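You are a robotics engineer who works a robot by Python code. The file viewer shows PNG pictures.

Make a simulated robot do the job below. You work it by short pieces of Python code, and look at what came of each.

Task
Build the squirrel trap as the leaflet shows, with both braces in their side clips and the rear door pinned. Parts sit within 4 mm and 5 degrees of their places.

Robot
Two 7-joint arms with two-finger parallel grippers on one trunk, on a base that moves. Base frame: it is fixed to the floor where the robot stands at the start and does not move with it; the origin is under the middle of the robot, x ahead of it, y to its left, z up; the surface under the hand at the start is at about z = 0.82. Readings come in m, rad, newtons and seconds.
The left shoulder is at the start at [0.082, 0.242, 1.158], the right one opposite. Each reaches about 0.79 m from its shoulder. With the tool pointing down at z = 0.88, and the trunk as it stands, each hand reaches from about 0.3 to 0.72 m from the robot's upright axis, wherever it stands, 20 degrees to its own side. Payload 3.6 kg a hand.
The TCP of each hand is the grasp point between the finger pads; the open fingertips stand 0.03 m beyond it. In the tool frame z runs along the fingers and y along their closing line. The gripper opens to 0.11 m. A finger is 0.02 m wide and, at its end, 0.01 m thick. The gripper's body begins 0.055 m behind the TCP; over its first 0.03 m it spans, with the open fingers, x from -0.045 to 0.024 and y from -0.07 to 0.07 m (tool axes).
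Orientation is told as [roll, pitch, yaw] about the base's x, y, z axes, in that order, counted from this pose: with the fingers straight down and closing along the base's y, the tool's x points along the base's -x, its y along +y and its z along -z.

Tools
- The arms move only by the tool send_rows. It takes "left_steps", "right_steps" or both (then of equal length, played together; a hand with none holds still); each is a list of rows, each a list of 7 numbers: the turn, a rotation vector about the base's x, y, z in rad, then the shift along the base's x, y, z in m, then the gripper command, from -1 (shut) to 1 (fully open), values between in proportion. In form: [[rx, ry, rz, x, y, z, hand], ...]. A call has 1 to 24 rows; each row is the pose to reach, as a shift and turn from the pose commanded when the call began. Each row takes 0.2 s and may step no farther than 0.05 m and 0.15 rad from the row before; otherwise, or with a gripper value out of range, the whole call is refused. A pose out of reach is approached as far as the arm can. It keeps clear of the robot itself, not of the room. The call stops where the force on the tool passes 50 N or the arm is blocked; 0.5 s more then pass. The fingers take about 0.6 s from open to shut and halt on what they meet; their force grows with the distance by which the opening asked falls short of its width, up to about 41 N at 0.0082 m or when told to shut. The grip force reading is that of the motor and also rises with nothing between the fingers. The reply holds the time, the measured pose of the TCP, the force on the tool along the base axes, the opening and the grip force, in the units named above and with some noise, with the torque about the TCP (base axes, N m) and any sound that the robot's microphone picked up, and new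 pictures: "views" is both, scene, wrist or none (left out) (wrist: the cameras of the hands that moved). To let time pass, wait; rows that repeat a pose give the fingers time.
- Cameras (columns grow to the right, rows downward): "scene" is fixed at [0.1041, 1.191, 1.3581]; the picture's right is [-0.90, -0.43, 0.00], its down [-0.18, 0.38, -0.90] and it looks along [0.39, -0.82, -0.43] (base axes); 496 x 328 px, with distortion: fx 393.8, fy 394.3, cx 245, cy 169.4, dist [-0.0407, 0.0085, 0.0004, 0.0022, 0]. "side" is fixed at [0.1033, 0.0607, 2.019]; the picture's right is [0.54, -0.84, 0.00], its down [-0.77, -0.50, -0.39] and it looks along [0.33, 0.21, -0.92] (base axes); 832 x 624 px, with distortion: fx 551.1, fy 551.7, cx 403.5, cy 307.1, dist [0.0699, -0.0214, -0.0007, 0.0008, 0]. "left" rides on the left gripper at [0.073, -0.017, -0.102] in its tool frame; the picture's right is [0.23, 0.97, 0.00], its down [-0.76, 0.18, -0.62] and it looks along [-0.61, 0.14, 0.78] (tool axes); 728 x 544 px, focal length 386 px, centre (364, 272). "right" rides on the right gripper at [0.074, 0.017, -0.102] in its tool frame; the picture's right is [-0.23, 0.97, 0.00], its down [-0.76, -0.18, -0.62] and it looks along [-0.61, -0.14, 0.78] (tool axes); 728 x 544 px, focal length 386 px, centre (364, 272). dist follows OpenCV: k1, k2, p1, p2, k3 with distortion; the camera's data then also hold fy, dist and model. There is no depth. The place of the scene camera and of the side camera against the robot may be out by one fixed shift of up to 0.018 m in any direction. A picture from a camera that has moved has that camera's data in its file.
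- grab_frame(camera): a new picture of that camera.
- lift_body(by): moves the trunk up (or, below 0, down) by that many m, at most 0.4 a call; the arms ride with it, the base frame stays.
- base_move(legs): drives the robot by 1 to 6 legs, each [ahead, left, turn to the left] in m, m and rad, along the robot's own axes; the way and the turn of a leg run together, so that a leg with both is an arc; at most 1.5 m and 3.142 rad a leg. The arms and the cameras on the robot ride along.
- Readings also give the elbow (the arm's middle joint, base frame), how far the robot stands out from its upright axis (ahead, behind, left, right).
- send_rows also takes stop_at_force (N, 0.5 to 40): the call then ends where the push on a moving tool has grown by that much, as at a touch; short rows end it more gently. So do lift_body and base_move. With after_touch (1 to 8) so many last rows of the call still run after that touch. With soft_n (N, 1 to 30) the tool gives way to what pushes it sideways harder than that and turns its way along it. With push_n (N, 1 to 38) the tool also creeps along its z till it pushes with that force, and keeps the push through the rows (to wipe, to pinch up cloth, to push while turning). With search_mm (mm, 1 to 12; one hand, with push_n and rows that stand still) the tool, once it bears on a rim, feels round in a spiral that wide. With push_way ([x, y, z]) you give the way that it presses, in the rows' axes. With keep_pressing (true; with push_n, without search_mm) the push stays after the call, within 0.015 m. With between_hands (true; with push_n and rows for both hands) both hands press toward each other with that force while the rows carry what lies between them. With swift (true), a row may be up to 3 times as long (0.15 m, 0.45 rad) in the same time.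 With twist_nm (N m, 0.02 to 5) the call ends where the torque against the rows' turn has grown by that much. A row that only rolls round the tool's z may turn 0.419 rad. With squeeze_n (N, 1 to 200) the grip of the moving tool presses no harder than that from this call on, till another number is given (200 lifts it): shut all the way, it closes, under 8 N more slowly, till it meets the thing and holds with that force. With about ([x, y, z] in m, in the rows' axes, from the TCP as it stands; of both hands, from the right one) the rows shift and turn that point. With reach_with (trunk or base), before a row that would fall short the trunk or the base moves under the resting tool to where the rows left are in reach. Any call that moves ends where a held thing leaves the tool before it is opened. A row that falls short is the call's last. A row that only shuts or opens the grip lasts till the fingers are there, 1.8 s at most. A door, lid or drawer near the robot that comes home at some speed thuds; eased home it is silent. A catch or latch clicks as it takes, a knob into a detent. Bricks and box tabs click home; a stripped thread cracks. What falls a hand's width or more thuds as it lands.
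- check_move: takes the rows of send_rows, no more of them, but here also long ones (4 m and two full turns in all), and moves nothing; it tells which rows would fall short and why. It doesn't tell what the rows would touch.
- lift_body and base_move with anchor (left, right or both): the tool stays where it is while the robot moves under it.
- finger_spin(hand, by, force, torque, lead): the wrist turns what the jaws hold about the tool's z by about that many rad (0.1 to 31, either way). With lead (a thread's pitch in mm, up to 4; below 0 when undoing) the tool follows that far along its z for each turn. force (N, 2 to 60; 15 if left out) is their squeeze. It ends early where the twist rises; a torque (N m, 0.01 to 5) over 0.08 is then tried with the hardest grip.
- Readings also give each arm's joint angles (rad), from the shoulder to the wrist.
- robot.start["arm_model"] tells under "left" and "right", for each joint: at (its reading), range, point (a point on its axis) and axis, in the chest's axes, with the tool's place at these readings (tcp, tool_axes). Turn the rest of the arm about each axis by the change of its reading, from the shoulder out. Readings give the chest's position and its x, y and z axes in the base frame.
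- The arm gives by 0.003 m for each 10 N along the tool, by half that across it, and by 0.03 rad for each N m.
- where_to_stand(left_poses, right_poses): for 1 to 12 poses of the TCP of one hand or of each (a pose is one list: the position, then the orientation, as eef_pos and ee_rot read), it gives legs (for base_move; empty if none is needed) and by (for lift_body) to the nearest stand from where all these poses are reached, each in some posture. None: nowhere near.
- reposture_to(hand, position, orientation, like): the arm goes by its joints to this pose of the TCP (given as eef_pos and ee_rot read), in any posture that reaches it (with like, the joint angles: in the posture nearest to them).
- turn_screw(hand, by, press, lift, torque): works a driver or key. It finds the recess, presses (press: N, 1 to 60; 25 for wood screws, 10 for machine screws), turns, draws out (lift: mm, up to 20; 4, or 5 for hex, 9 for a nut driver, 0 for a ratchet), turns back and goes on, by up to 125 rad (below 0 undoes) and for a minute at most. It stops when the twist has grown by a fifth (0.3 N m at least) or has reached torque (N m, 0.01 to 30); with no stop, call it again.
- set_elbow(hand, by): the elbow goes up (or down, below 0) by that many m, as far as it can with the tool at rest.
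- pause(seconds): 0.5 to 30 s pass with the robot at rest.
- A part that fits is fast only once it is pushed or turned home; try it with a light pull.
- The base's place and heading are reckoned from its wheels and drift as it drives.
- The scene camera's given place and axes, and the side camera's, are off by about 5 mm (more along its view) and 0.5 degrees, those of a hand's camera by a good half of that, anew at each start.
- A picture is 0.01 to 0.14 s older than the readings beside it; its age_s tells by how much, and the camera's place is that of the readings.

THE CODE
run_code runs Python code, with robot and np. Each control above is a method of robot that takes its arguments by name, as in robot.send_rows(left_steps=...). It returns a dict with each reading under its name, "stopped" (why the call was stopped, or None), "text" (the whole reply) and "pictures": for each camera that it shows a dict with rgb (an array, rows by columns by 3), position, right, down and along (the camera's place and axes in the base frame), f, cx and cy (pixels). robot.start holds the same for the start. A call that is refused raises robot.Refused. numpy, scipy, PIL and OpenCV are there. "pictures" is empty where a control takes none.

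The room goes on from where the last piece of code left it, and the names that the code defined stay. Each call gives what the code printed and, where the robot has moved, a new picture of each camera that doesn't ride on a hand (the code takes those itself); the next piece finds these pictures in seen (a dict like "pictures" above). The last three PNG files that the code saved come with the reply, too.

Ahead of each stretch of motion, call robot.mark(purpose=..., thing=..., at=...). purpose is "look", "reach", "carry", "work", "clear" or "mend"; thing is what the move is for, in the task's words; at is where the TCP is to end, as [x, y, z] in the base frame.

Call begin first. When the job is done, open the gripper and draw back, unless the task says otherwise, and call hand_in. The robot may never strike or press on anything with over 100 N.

Request:
begin()

```text
The code runs in /workdir/runs/start0.
time_s: 0.0
left_eef_pos: [0.3324, 0.3553, 1.1575]
left_ee_rot: [0.0, -0.003, 0.002]
left_force: [0.4, 0.1, -0.3]
left_ft_torque: [0.02, -0.02, 0.01]
left_opening: 0.1103
left_grip_force: 0.0
left_joint angles: [0.367, 2.258, 0.12, 2.169, 2.855, -1.749, 1.066]
left_elbow: [0.071, 0.48, 1.3621]
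right_eef_pos: [0.3474, 0.0268, 1.1467]
right_ee_rot: [0.0, 0.002, 0.0]
right_force: [0.0, -0.2, 0.0]
right_ft_torque: [0.04, 0.0, 0.03]
right_opening: 0.1098
right_grip_force: 0.0
right_joint angles: [2.353, 0.161, -1.585, 1.806, -1.545, 1.836, -2.098]
right_elbow: [0.3394, -0.2636, 1.3362]
trunk travel left (down, up): [-0.274, 0.489]
robot x, y, heading: [0.001, -0.0007, 0.002]
stands out: [0.419, 0.275, 0.559, 0.315]
chest position: [0.0619, 0.0011, 1.1604]
chest axes: [[0.9851, 0.0, -0.1721], [0.0, 1.0, -0.0002], [0.1721, 0.0002, 0.9851]]
at 0 s; pictures: scene, side
```

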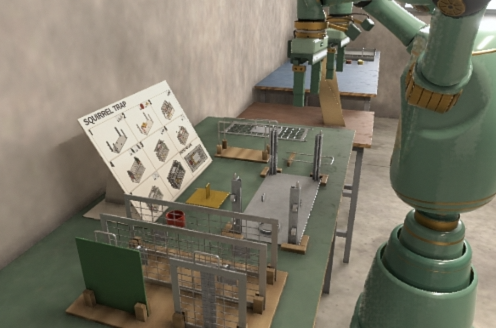

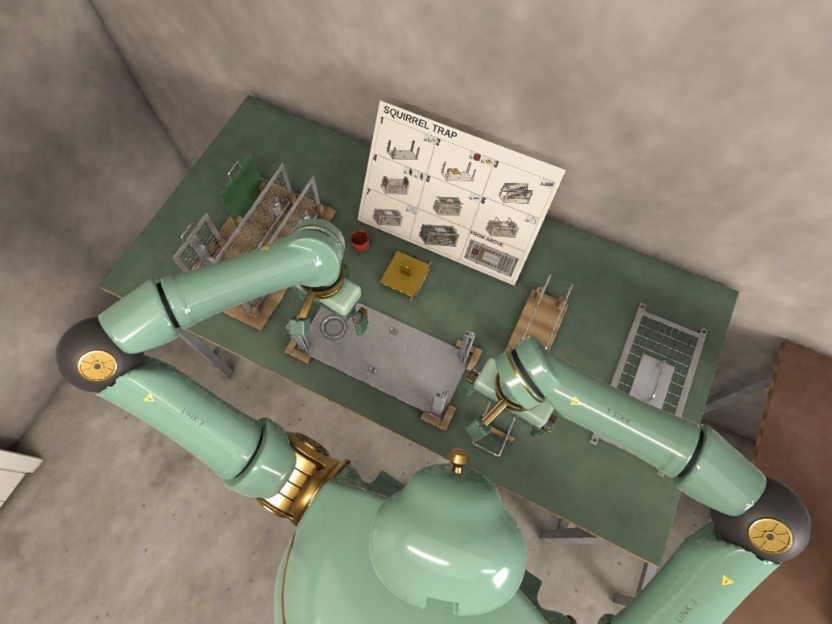

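```python
from PIL import Image
import cv2
print(robot.start.keys())
print(robot.start['arm_model'])
P={}
for c in ['scene','side','left','right']:
    r=robot.grab_frame(camera=c)
    P[c]=r['pictures'][c]
    print(c,{k:v for k,v in P[c].items() if k!='rgb'})
def save(a,name,s=1,box=None):
    if box: a=a[box[1]:box[3],box[0]:box[2]]
    if s!=1: a=cv2.resize(a,None,fx=s,fy=s,interpolation=cv2.INTER_CUBIC)
    Image.fromarray(a).save(name)
save(P['left']['rgb'],'left0.png')
save(P['right']['rgb'],'right0.png')
save(P['side']['rgb'],'leaf.png',5,(350,90,575,295))
```

```text
dict_keys(['stopped', 'text', 'time_s', 'left_eef_pos', 'left_ee_rot', 'left_force', 'left_ft_torque', 'left_opening', 'left_grip_force', 'left_joint angles', 'left_elbow', 'right_eef_pos', 'right_ee_rot', 'right_force', 'right_ft_torque', 'right_opening', 'right_grip_force', 'right_joint angles', 'right_elbow', 'trunk travel left (down, up)', 'robot x, y, heading', 'stands out', 'chest position', 'chest axes', 'pictures', 'arm_model'])
{'left': {'at': [0.36669, 2.25828, 0.12095, 2.16857, 2.85466, -1.74847, 1.06587], 'range': [[-1.15192, 2.96706], [-0.40143, 2.56563], [-2.56563, 2.56563], [0.03491, 2.51327], [-2.86234, 2.86234], [-2.86234, 2.86234], [-3.00197, 3.00197]], 'point': [[0.0194, 0.1735, 0.0002], [0.0194, 0.2415, 0.0002], [-0.0019, 0.3138, 0.0557], [-0.0256, 0.4804, 0.198], [0.0634, 0.4518, 0.2226], [0.2331, 0.3542, 0.2291], [0.2427, 0.3543, 0.1749]], 'axis': [[0.0, -1.0, -0.0002], [0.9334, 0.0, 0.3589], [0.2278, -0.7727, -0.5925], [0.3879, 0.6302, -0.6726], [-0.8664, 0.4982, -0.0329], [-0.8326, -0.4201, 0.3611], [-0.1735, -0.0004, 0.9848]], 'slides': [False, False, False, False, False, False, False], 'tcp': [0.2661, 0.3543, 0.0419], 'tool_axes': [[-0.9848, -0.0013, -0.1735], [-0.0013, 1.0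, 0.0002], [0.1735, 0.0004, -0.9848]]}, 'right': {'at': [2.3527, 0.16144, -1.58528, 1.80589, -1.54427, 1.83574, -2.09789], 'range': [[-1.15192, 2.96706], [-0.40143, 2.56563], [-2.56563, 2.56563], [0.03491, 2.51327], [-2.86234, 2.86234], [-2.86234, 2.86234], [-3.00197, 3.00197]], 'point': [[0.0195, -0.1739, 0.0002], [0.0195, -0.2419, 0.0002], [0.085, -0.257, 0.0653], [0.2415, -0.2633, 0.2202], [0.2583, -0.1693, 0.235], [0.25, 0.026, 0.2229], [0.2594, 0.0261, 0.1687]], 'axis': [[0.0, -1.0, -0.0002], [0.7049, 0.0001, -0.7093], [0.7001, -0.1608, 0.6957], [-0.7032, 0.0141, 0.7109], [-0.0424, 0.9972, -0.0617], [-0.6518, 0.4355, -0.621], [0.1714, 0.0003, -0.9852]], 'slides': [False, False, False, False, False, False, False], 'tcp': [0.2826, 0.0261, 0.0357], 'tool_axes': [[-0.9852, -0.0002, -0.1714], [-0.0003, 1.0, 0.0002], [0.1714, 0.0003, -0.9852]]}}
scene {'position': array([0.1041, 1.191 , 1.3581]), 'right': array([-0.9031, -0.4295,  0.    ]), 'down': array([-0.183 ,  0.3847, -0.9047]), 'along': array([ 0.3886, -0.817 , -0.426 ]), 'f': 393.8, 'cx': 245.0, 'cy': 169.4, 'fy': 394.3, 'dist': array([-0.0407,  0.0085,  0.0004,  0.0022,  0.    ]), 'model': 'radial', 'age_s': 0.113}
side {'position': array([0.1033, 0.0607, 2.019 ]), 'right': array([ 0.5436, -0.8393,  0.    ]), 'down': array([-0.7738, -0.5012, -0.3873]), 'along': array([ 0.3251,  0.2106, -0.9219]), 'f': 551.1, 'cx': 403.5, 'cy': 307.1, 'fy': 551.7, 'dist': array([ 0.0699, -0.0214, -0.0007,  0.0008,  0.    ]), 'model': 'radial', 'age_s': 0.096}
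left {'position': array([0.2577, 0.337 , 1.2566]), 'right': array([-2.288e-01,  9.735e-01, -6.000e-04]), 'down': array([0.7602, 0.179 , 0.6245]), 'along': array([ 0.6081,  0.1424, -0.781 ]), 'f': 386.1, 'cx': 364.0, 'cy': 272.0, 'age_s': 0.107}
right {'position': array([0.2735, 0.0423, 1.2496]), 'right': array([ 2.264e-01,  9.740e-01, -4.000e-04]), 'down': array([ 0.7618, -0.1768,  0.6232]), 'along': array([ 0.6069, -0.1414, -0.782 ]), 'f': 386.1, 'cx': 364.0, 'cy': 272.0, 'age_s': 0.095}
at 0 s; pictures: left0.png, right0.png, leaf.png
```

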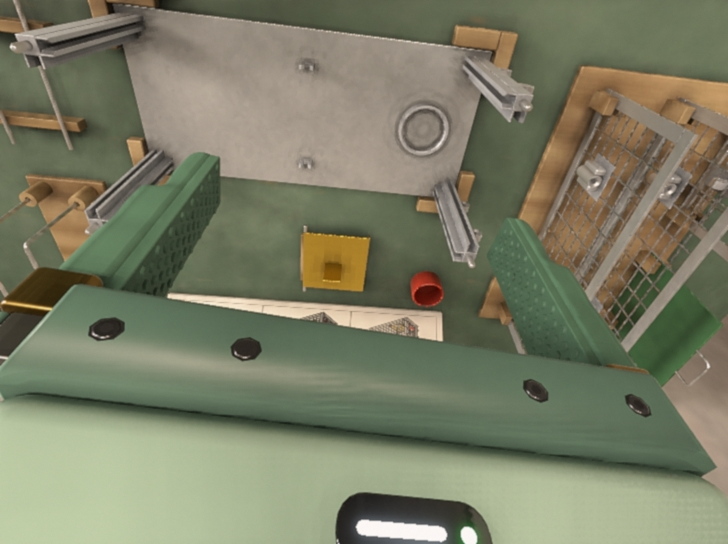

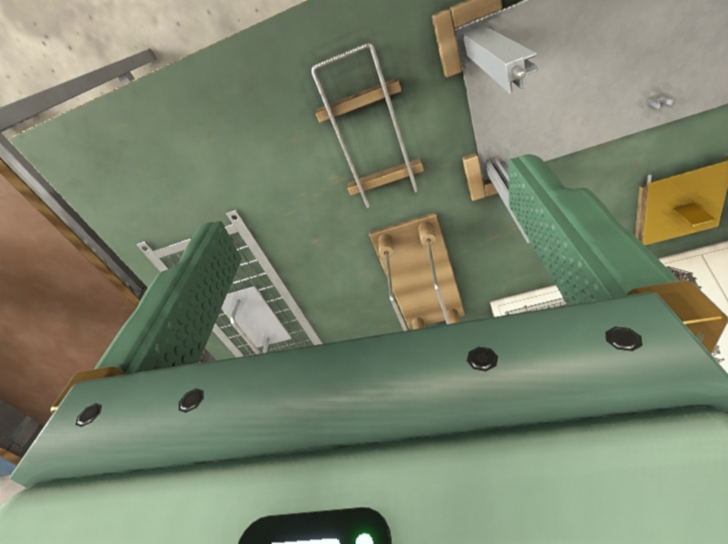

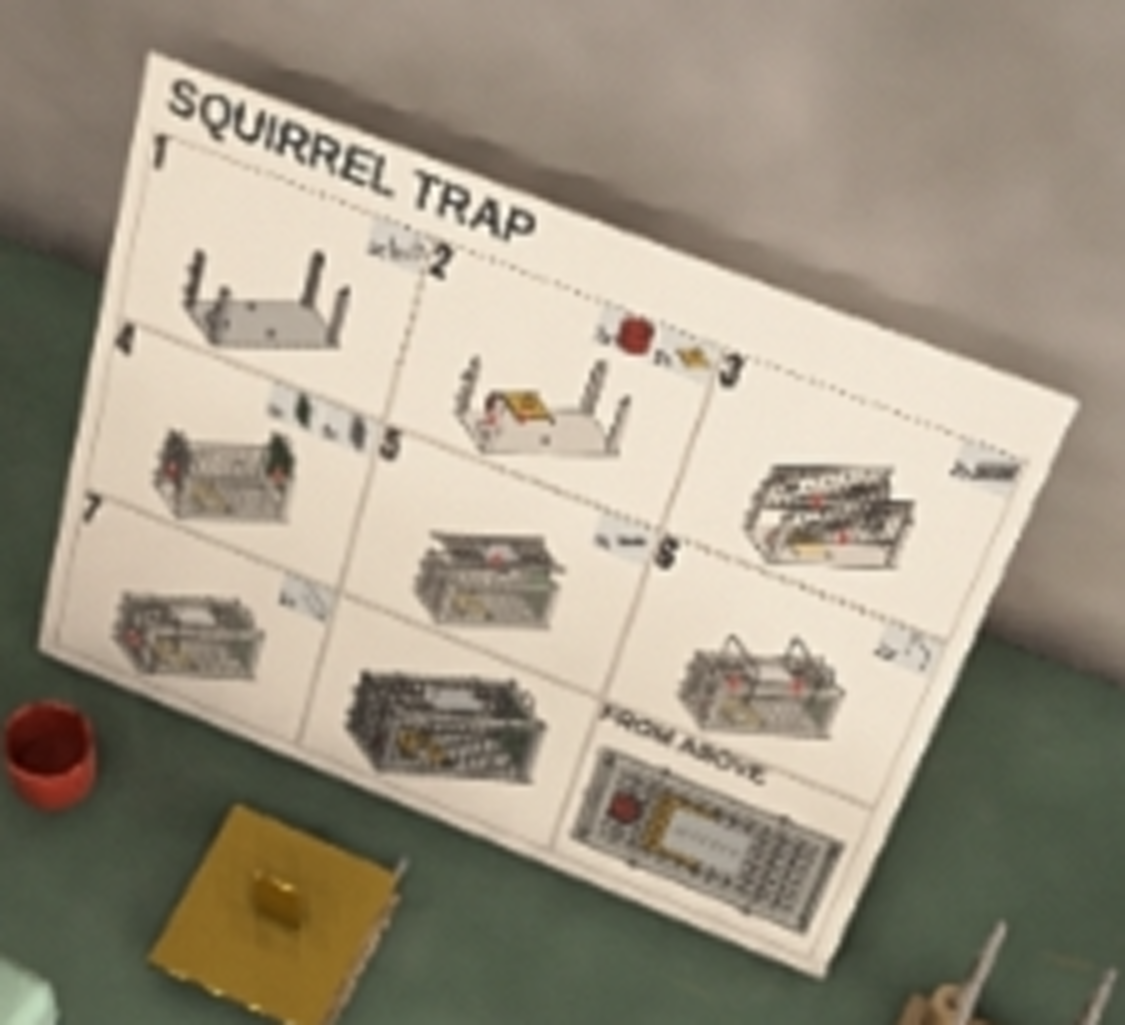

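```python
def avg(c,n=8):
    fr=[robot.grab_frame(camera=c)['pictures'][c] for i in range(n)]
    p=dict(fr[-1]); p['rgb']=np.clip(np.mean([f['rgb'].astype(np.float32) for f in fr],0)+.5,0,255).astype(np.uint8)
    for k in ['position','right','down','along']:
        p[k]=np.mean([f[k] for f in fr],0)
    return p
P0={c:avg(c) for c in ['scene','side','left','right']}
save(P0['scene']['rgb'],'a.png',4,(60,70,360,328))
save(P0['side']['rgb'],'b.png',5,(160,140,380,350))
save(P0['side']['rgb'],'c.png',4,(440,250,730,490))
```

```text
at 0 s; pictures: a.png, b.png, c.png
```

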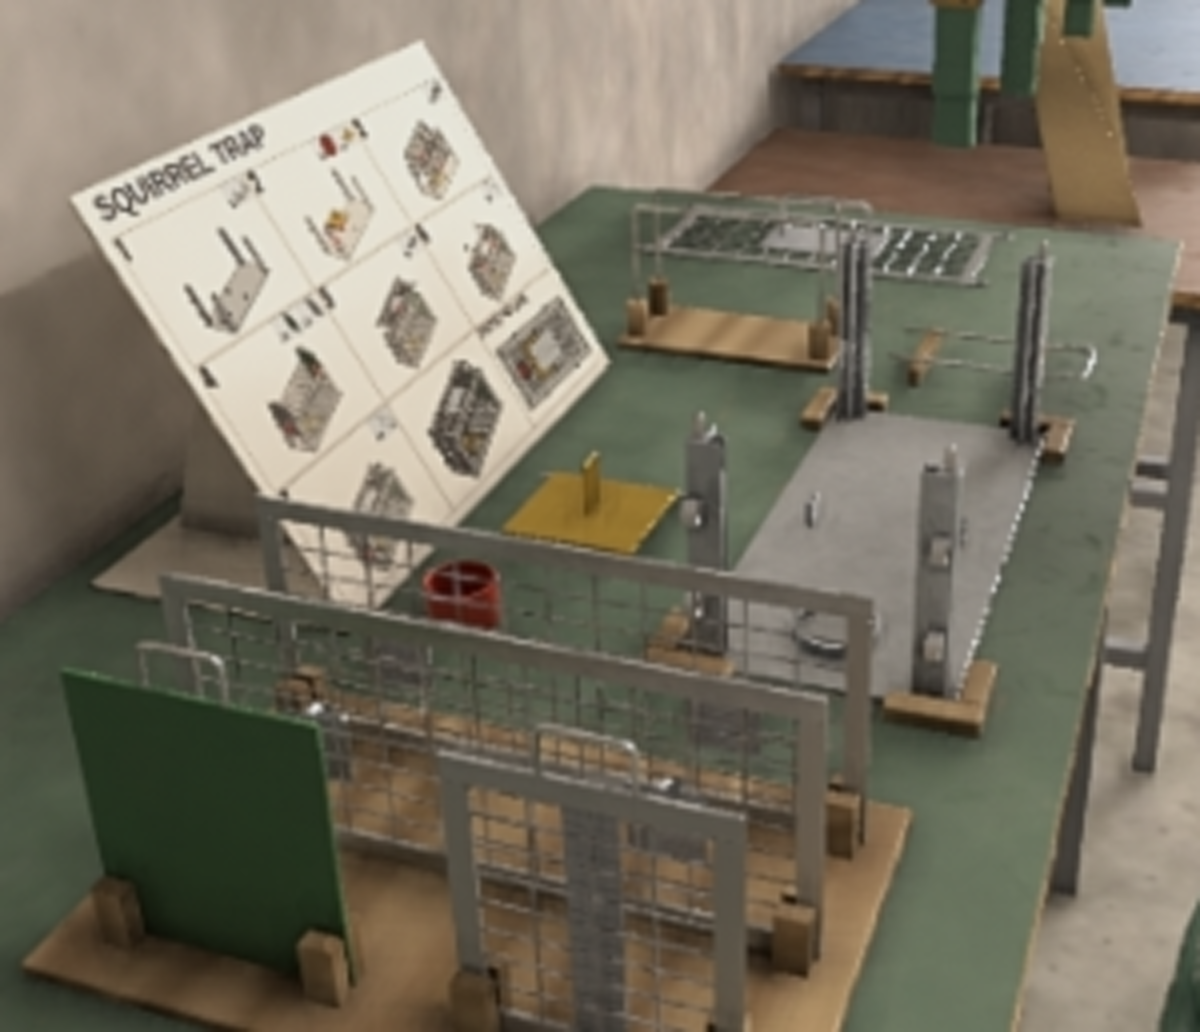

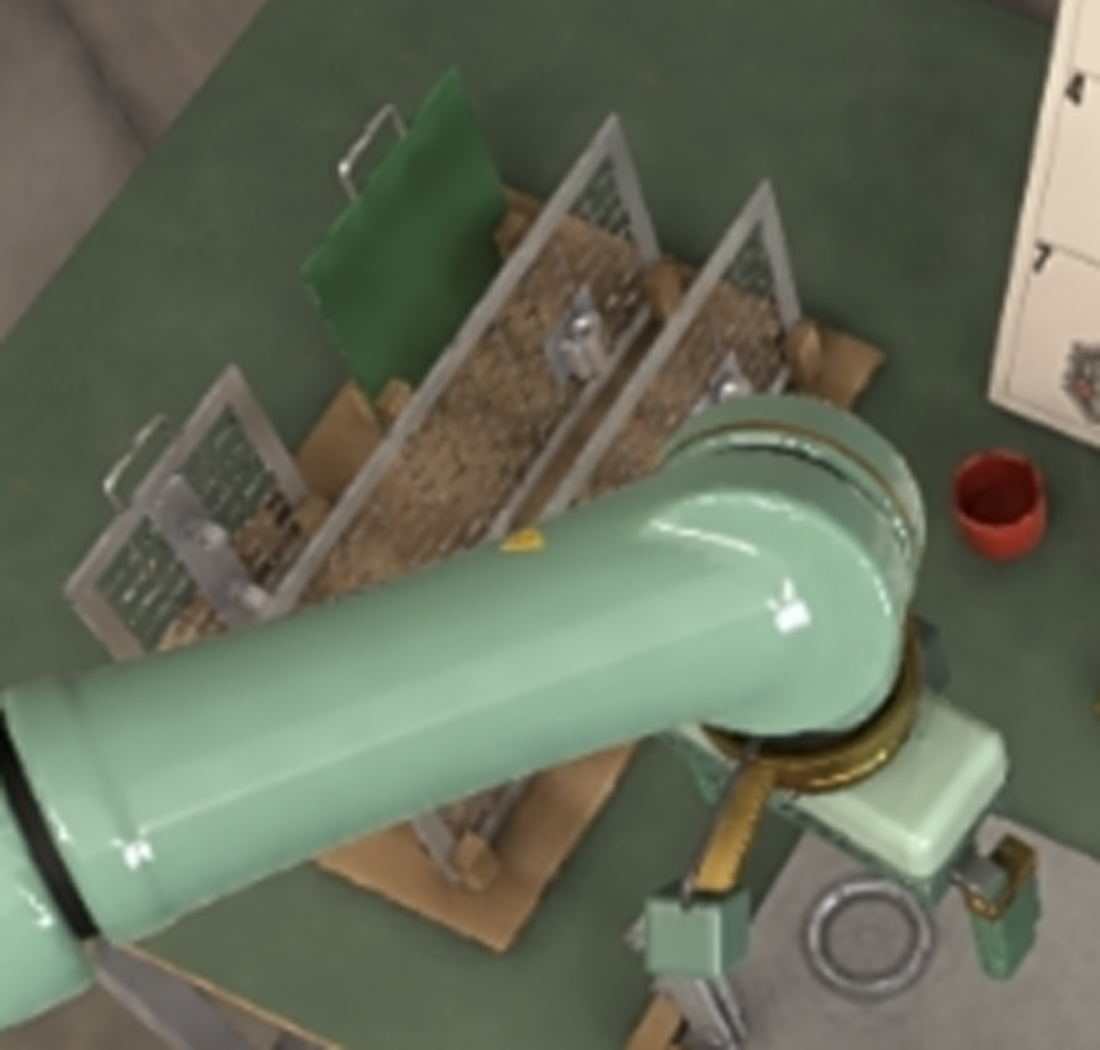

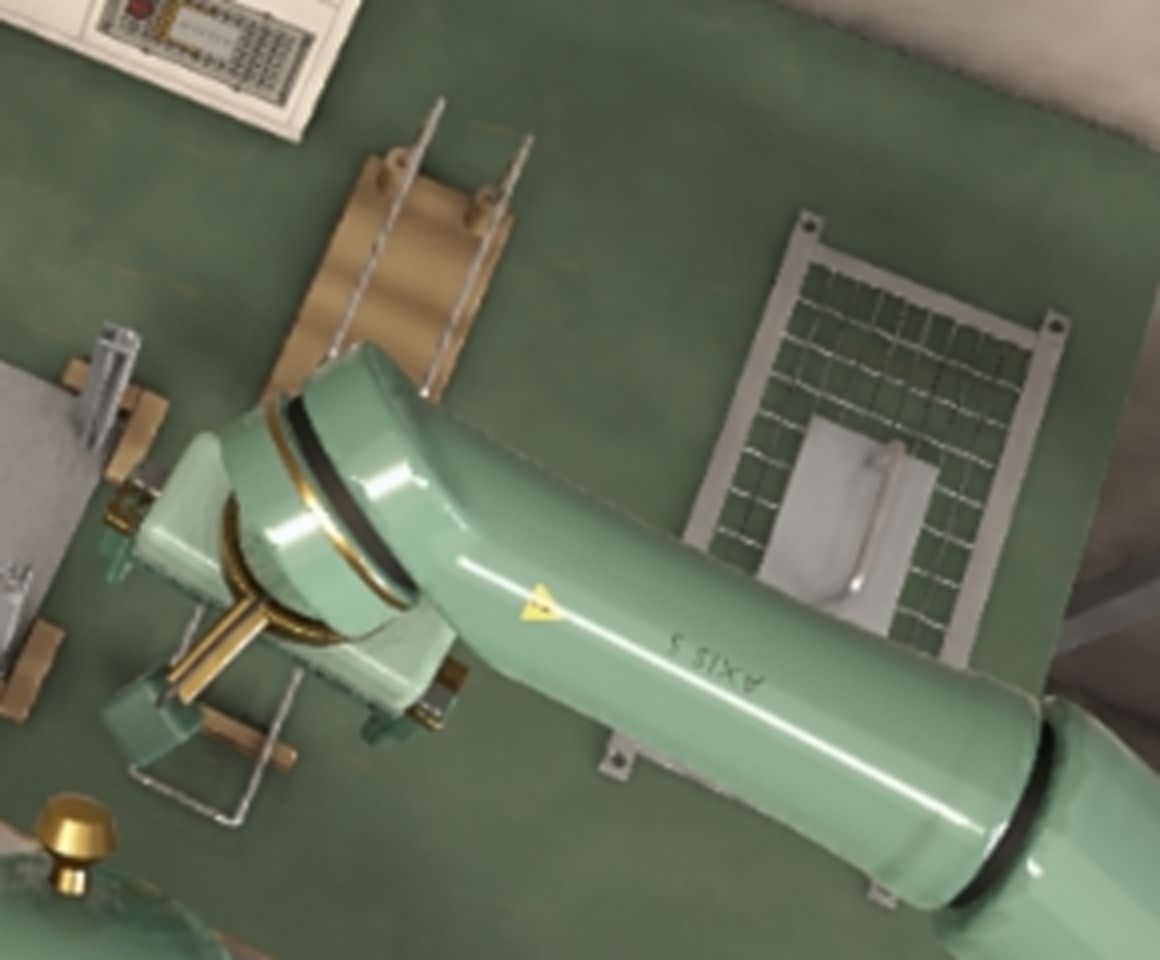

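```python
def ray(p,uv):
    u,v=uv
    fy=p.get('fy',p['f'])
    if 'dist' in p:
        K=np.array([[p['f'],0,p['cx']],[0,fy,p['cy']],[0,0,1]])
        x,y=cv2.undistortPoints(np.array([[[u,v]]],float),K,np.array(p['dist'],float))[0,0]
    else:
        x=(u-p['cx'])/p['f']; y=(v-p['cy'])/fy
    d=x*p['right']+y*p['down']+p['along']
    return np.array(p['position']),d/np.linalg.norm(d)
def onz(p,uv,z):
    o,d=ray(p,uv); return o+d*(z-o[2])/d[2]
def proj(p,X):
    X=np.atleast_2d(np.array(X,float))-p['position']
    R=np.array([p['right'],p['down'],p['along']]); c=X@R.T
    x=c[:,0]/c[:,2]; y=c[:,1]/c[:,2]
    if 'dist' in p:
        k1,k2,p1,p2,k3=p['dist']; r2=x*x+y*y; s=1+k1*r2+k2*r2**2+k3*r2**3
        x,y=x*s+2*p1*x*y+p2*(r2+2*x*x), y*s+p1*(r2+2*y*y)+2*p2*x*y
    return np.stack([p['f']*x+p['cx'],p.get('fy',p['f'])*y+p['cy']],1)
def tri(*obs):
    A=np.zeros((3,3));b=np.zeros(3)
    for p,uv in obs:
        o,d=ray(p,uv); M=np.eye(3)-np.outer(d,d); A+=M;b+=M@o
    X=np.linalg.solve(A,b)
    return X,[np.round(proj(p,X)[0]-uv,1) for p,uv in obs]
np.set_printoptions(precision=4,suppress=True,linewidth=160)
S=avg('side',24)
src=np.float32([[380,100.3],[565.6,170.2],[515,285],[357.8,219.6]])
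H=cv2.getPerspectiveTransform(src,np.float32([[0,0],[1400,0],[1400,1050],[0,1050]]))
w=cv2.warpPerspective(S['rgb'],H,(1400,1050),flags=cv2.INTER_LANCZOS4)
w=cv2.addWeighted(w,2.0,cv2.GaussianBlur(w,(0,0),7),-1.0,0)
save(w,'a.png')
save(P0['left']['rgb'],'b.png',3,(380,0,728,400))
save(P0['left']['rgb'],'c.png',3,(0,0,400,330))
sc=P0['scene'];sd=P0['side']
for a,b in [((380,100.3),(60+71/4,70+195/4)),((565.6,170.2),(60+421/4,70+41/4)),((515,285),(60+610/4,70+362/4))]:
    print(tri((sd,a),(sc,b)))
```

```text
(array([0.8151, 0.5826, 1.082 ]), [array([-0. , -1.1]), array([0.7, 0.5])])
(array([0.8728, 0.1639, 1.0791]), [array([ 0.3, -1.8]), array([0.9, 0.7])])
(array([0.7219, 0.1426, 0.8193]), [array([ 0.2, -0.9]), array([0.6, 0.3])])
at 0 s; pictures: a.png, b.png, c.png
```

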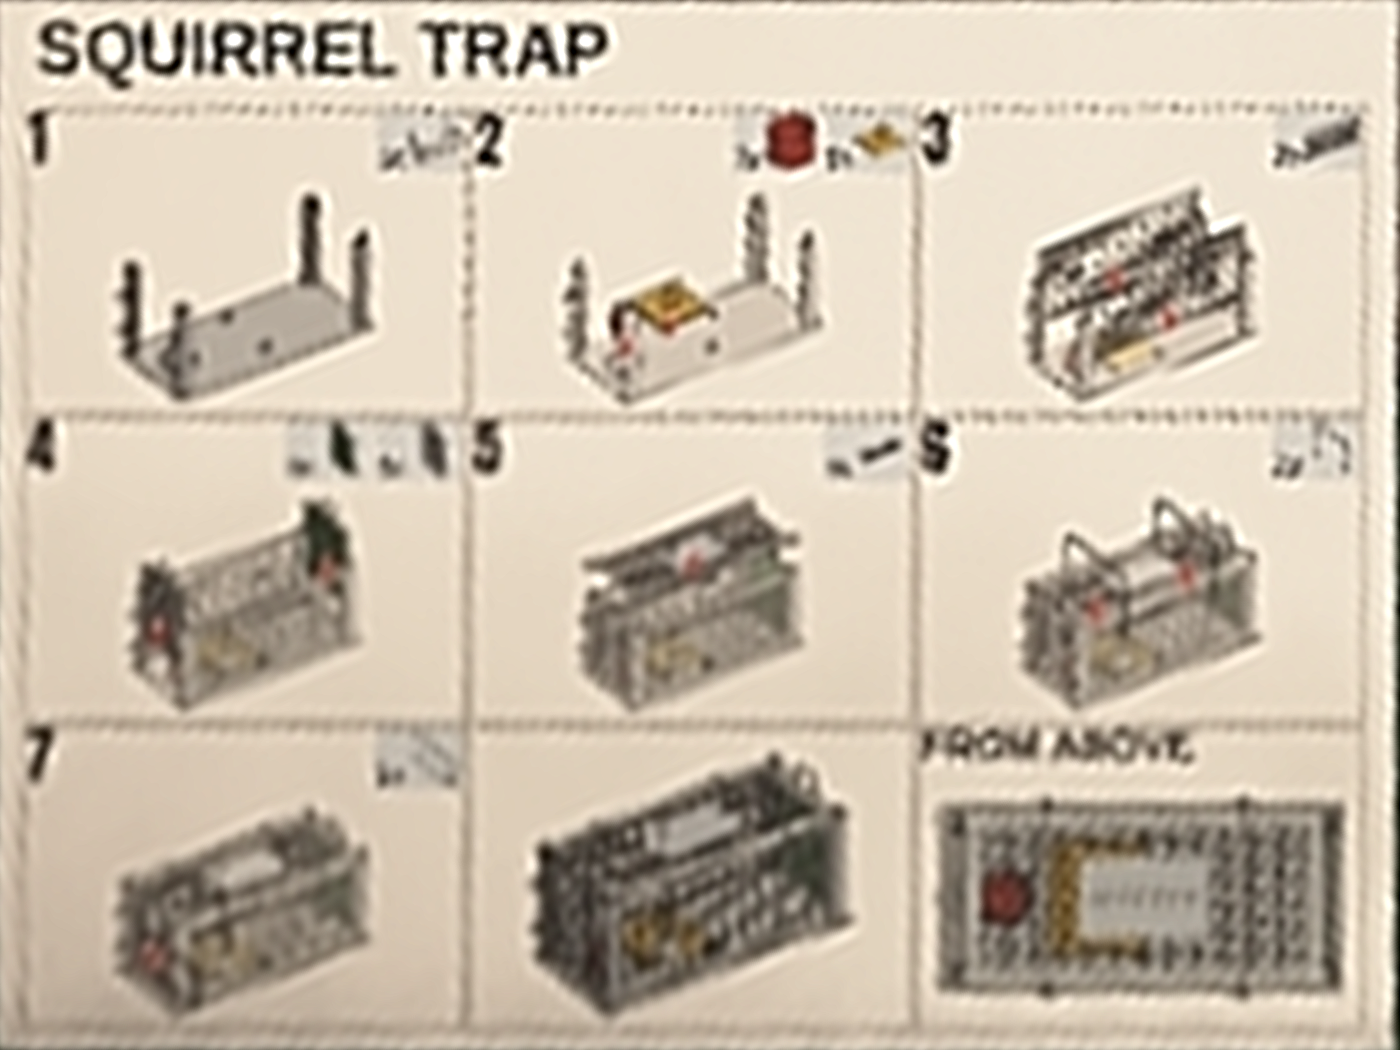

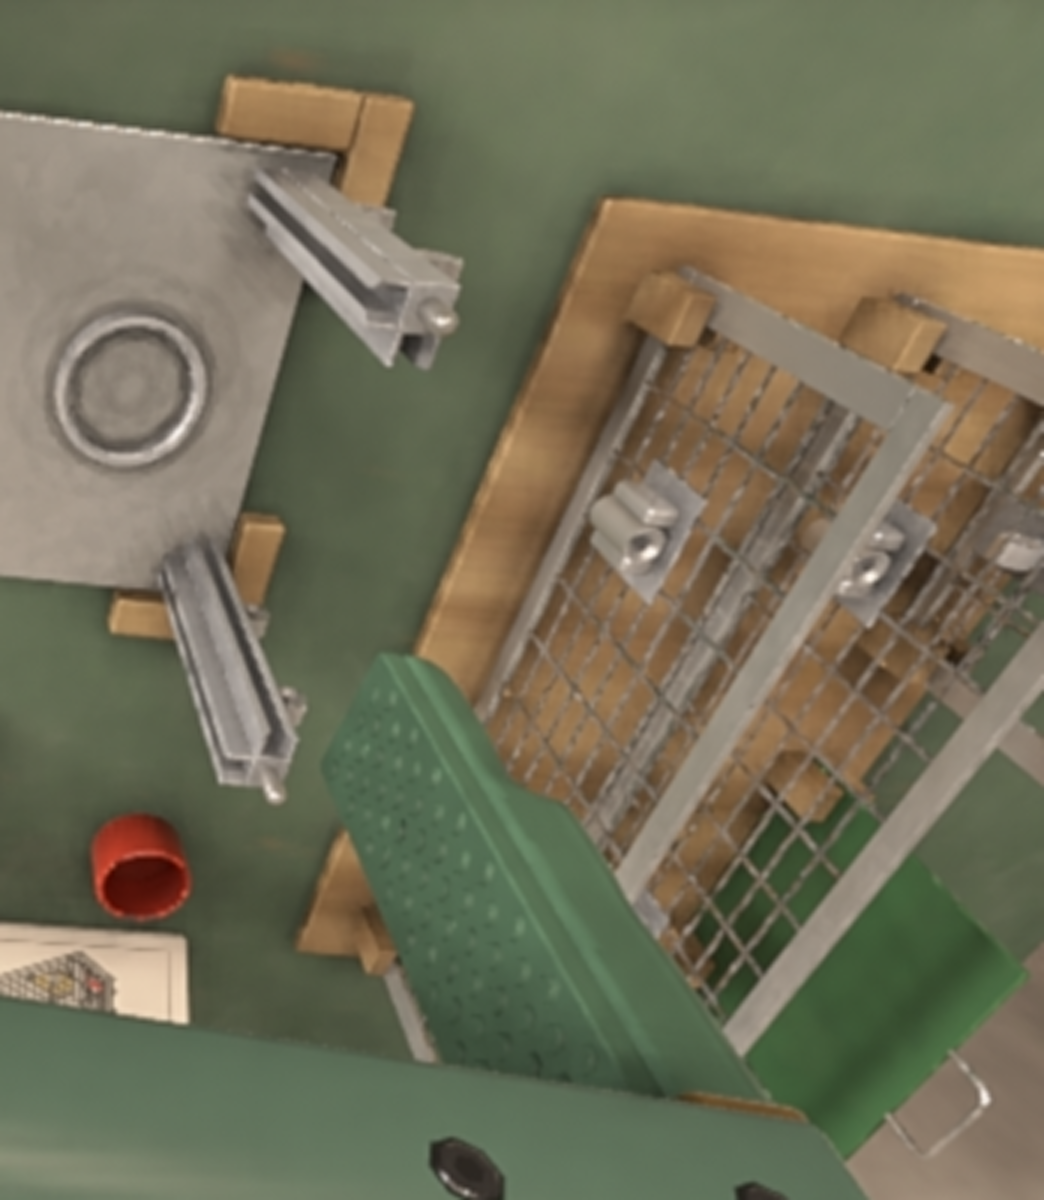

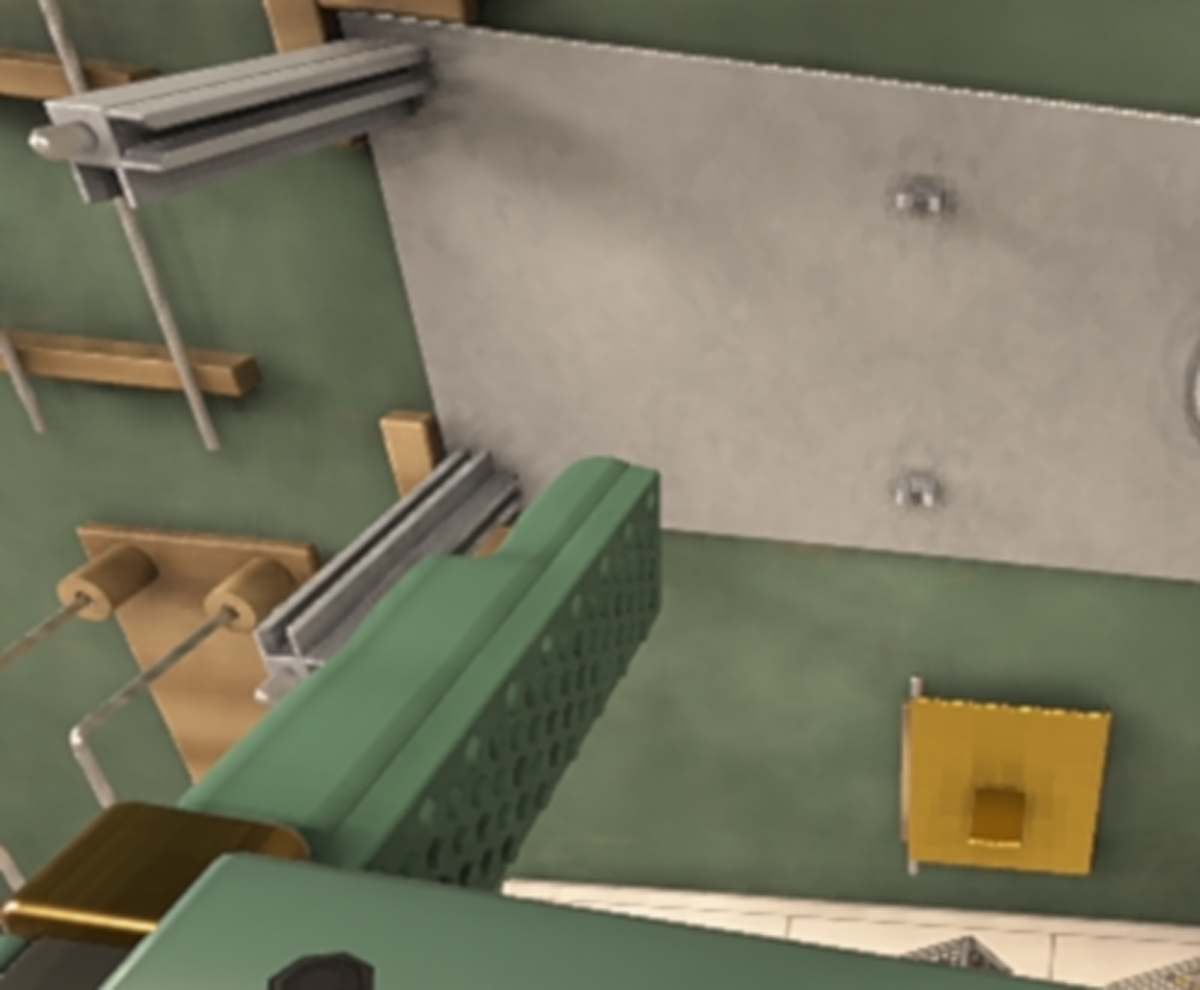

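```python
from PIL import ImageDraw
def crop(p,name,box,s,marks=None,lines=None,grid=10,sharp=0,gam=1.0):
    a=p['rgb'][box[1]:box[3],box[0]:box[2]]
    a=cv2.resize(a,None,fx=s,fy=s,interpolation=cv2.INTER_CUBIC)
    if sharp: a=cv2.addWeighted(a,1+sharp,cv2.GaussianBlur(a,(0,0),s*1.2),-sharp,0)
    if gam!=1: a=(255*(a/255.)**gam).astype(np.uint8)
    im=Image.fromarray(a); d=ImageDraw.Draw(im)
    if grid:
        for u in range((box[0]//grid+1)*grid,box[2],grid):
            x=(u-box[0])*s; d.line([x,0,x,6],fill=(255,255,0))
            if grid*s>=30 or u%(2*grid)==0: d.text((x-8,8),str(u),fill=(255,255,0))
        for v in range((box[1]//grid+1)*grid,box[3],grid):
            y=(v-box[1])*s; d.line([0,y,6,y],fill=(255,255,0))
            if grid*s>=20 or v%(2*grid)==0: d.text((8,y-5),str(v),fill=(255,255,0))
    if marks is not None and len(marks):
        for q in proj(p,marks):
            x,y=(q[0]-box[0])*s,(q[1]-box[1])*s
            d.line([x-5,y,x+5,y],fill=(255,0,255)); d.line([x,y-5,x,y+5],fill=(255,0,255))
    if lines is not None:
        for L in lines:
            q=proj(p,L); d.line([((u-box[0])*s,(v-box[1])*s) for u,v in q],fill=(0,255,255))
    if name: im.save(name)
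    return im
crop(P0['side'],'a.png',(275,235,495,440),5,sharp=.7)
crop(P0['right'],'b.png',(290,0,728,340),3,sharp=.7)
crop(P0['scene'],'c.png',(160,110,345,265),6,sharp=.7)
```

```text
at 0 s; pictures: a.png, b.png, c.png
```

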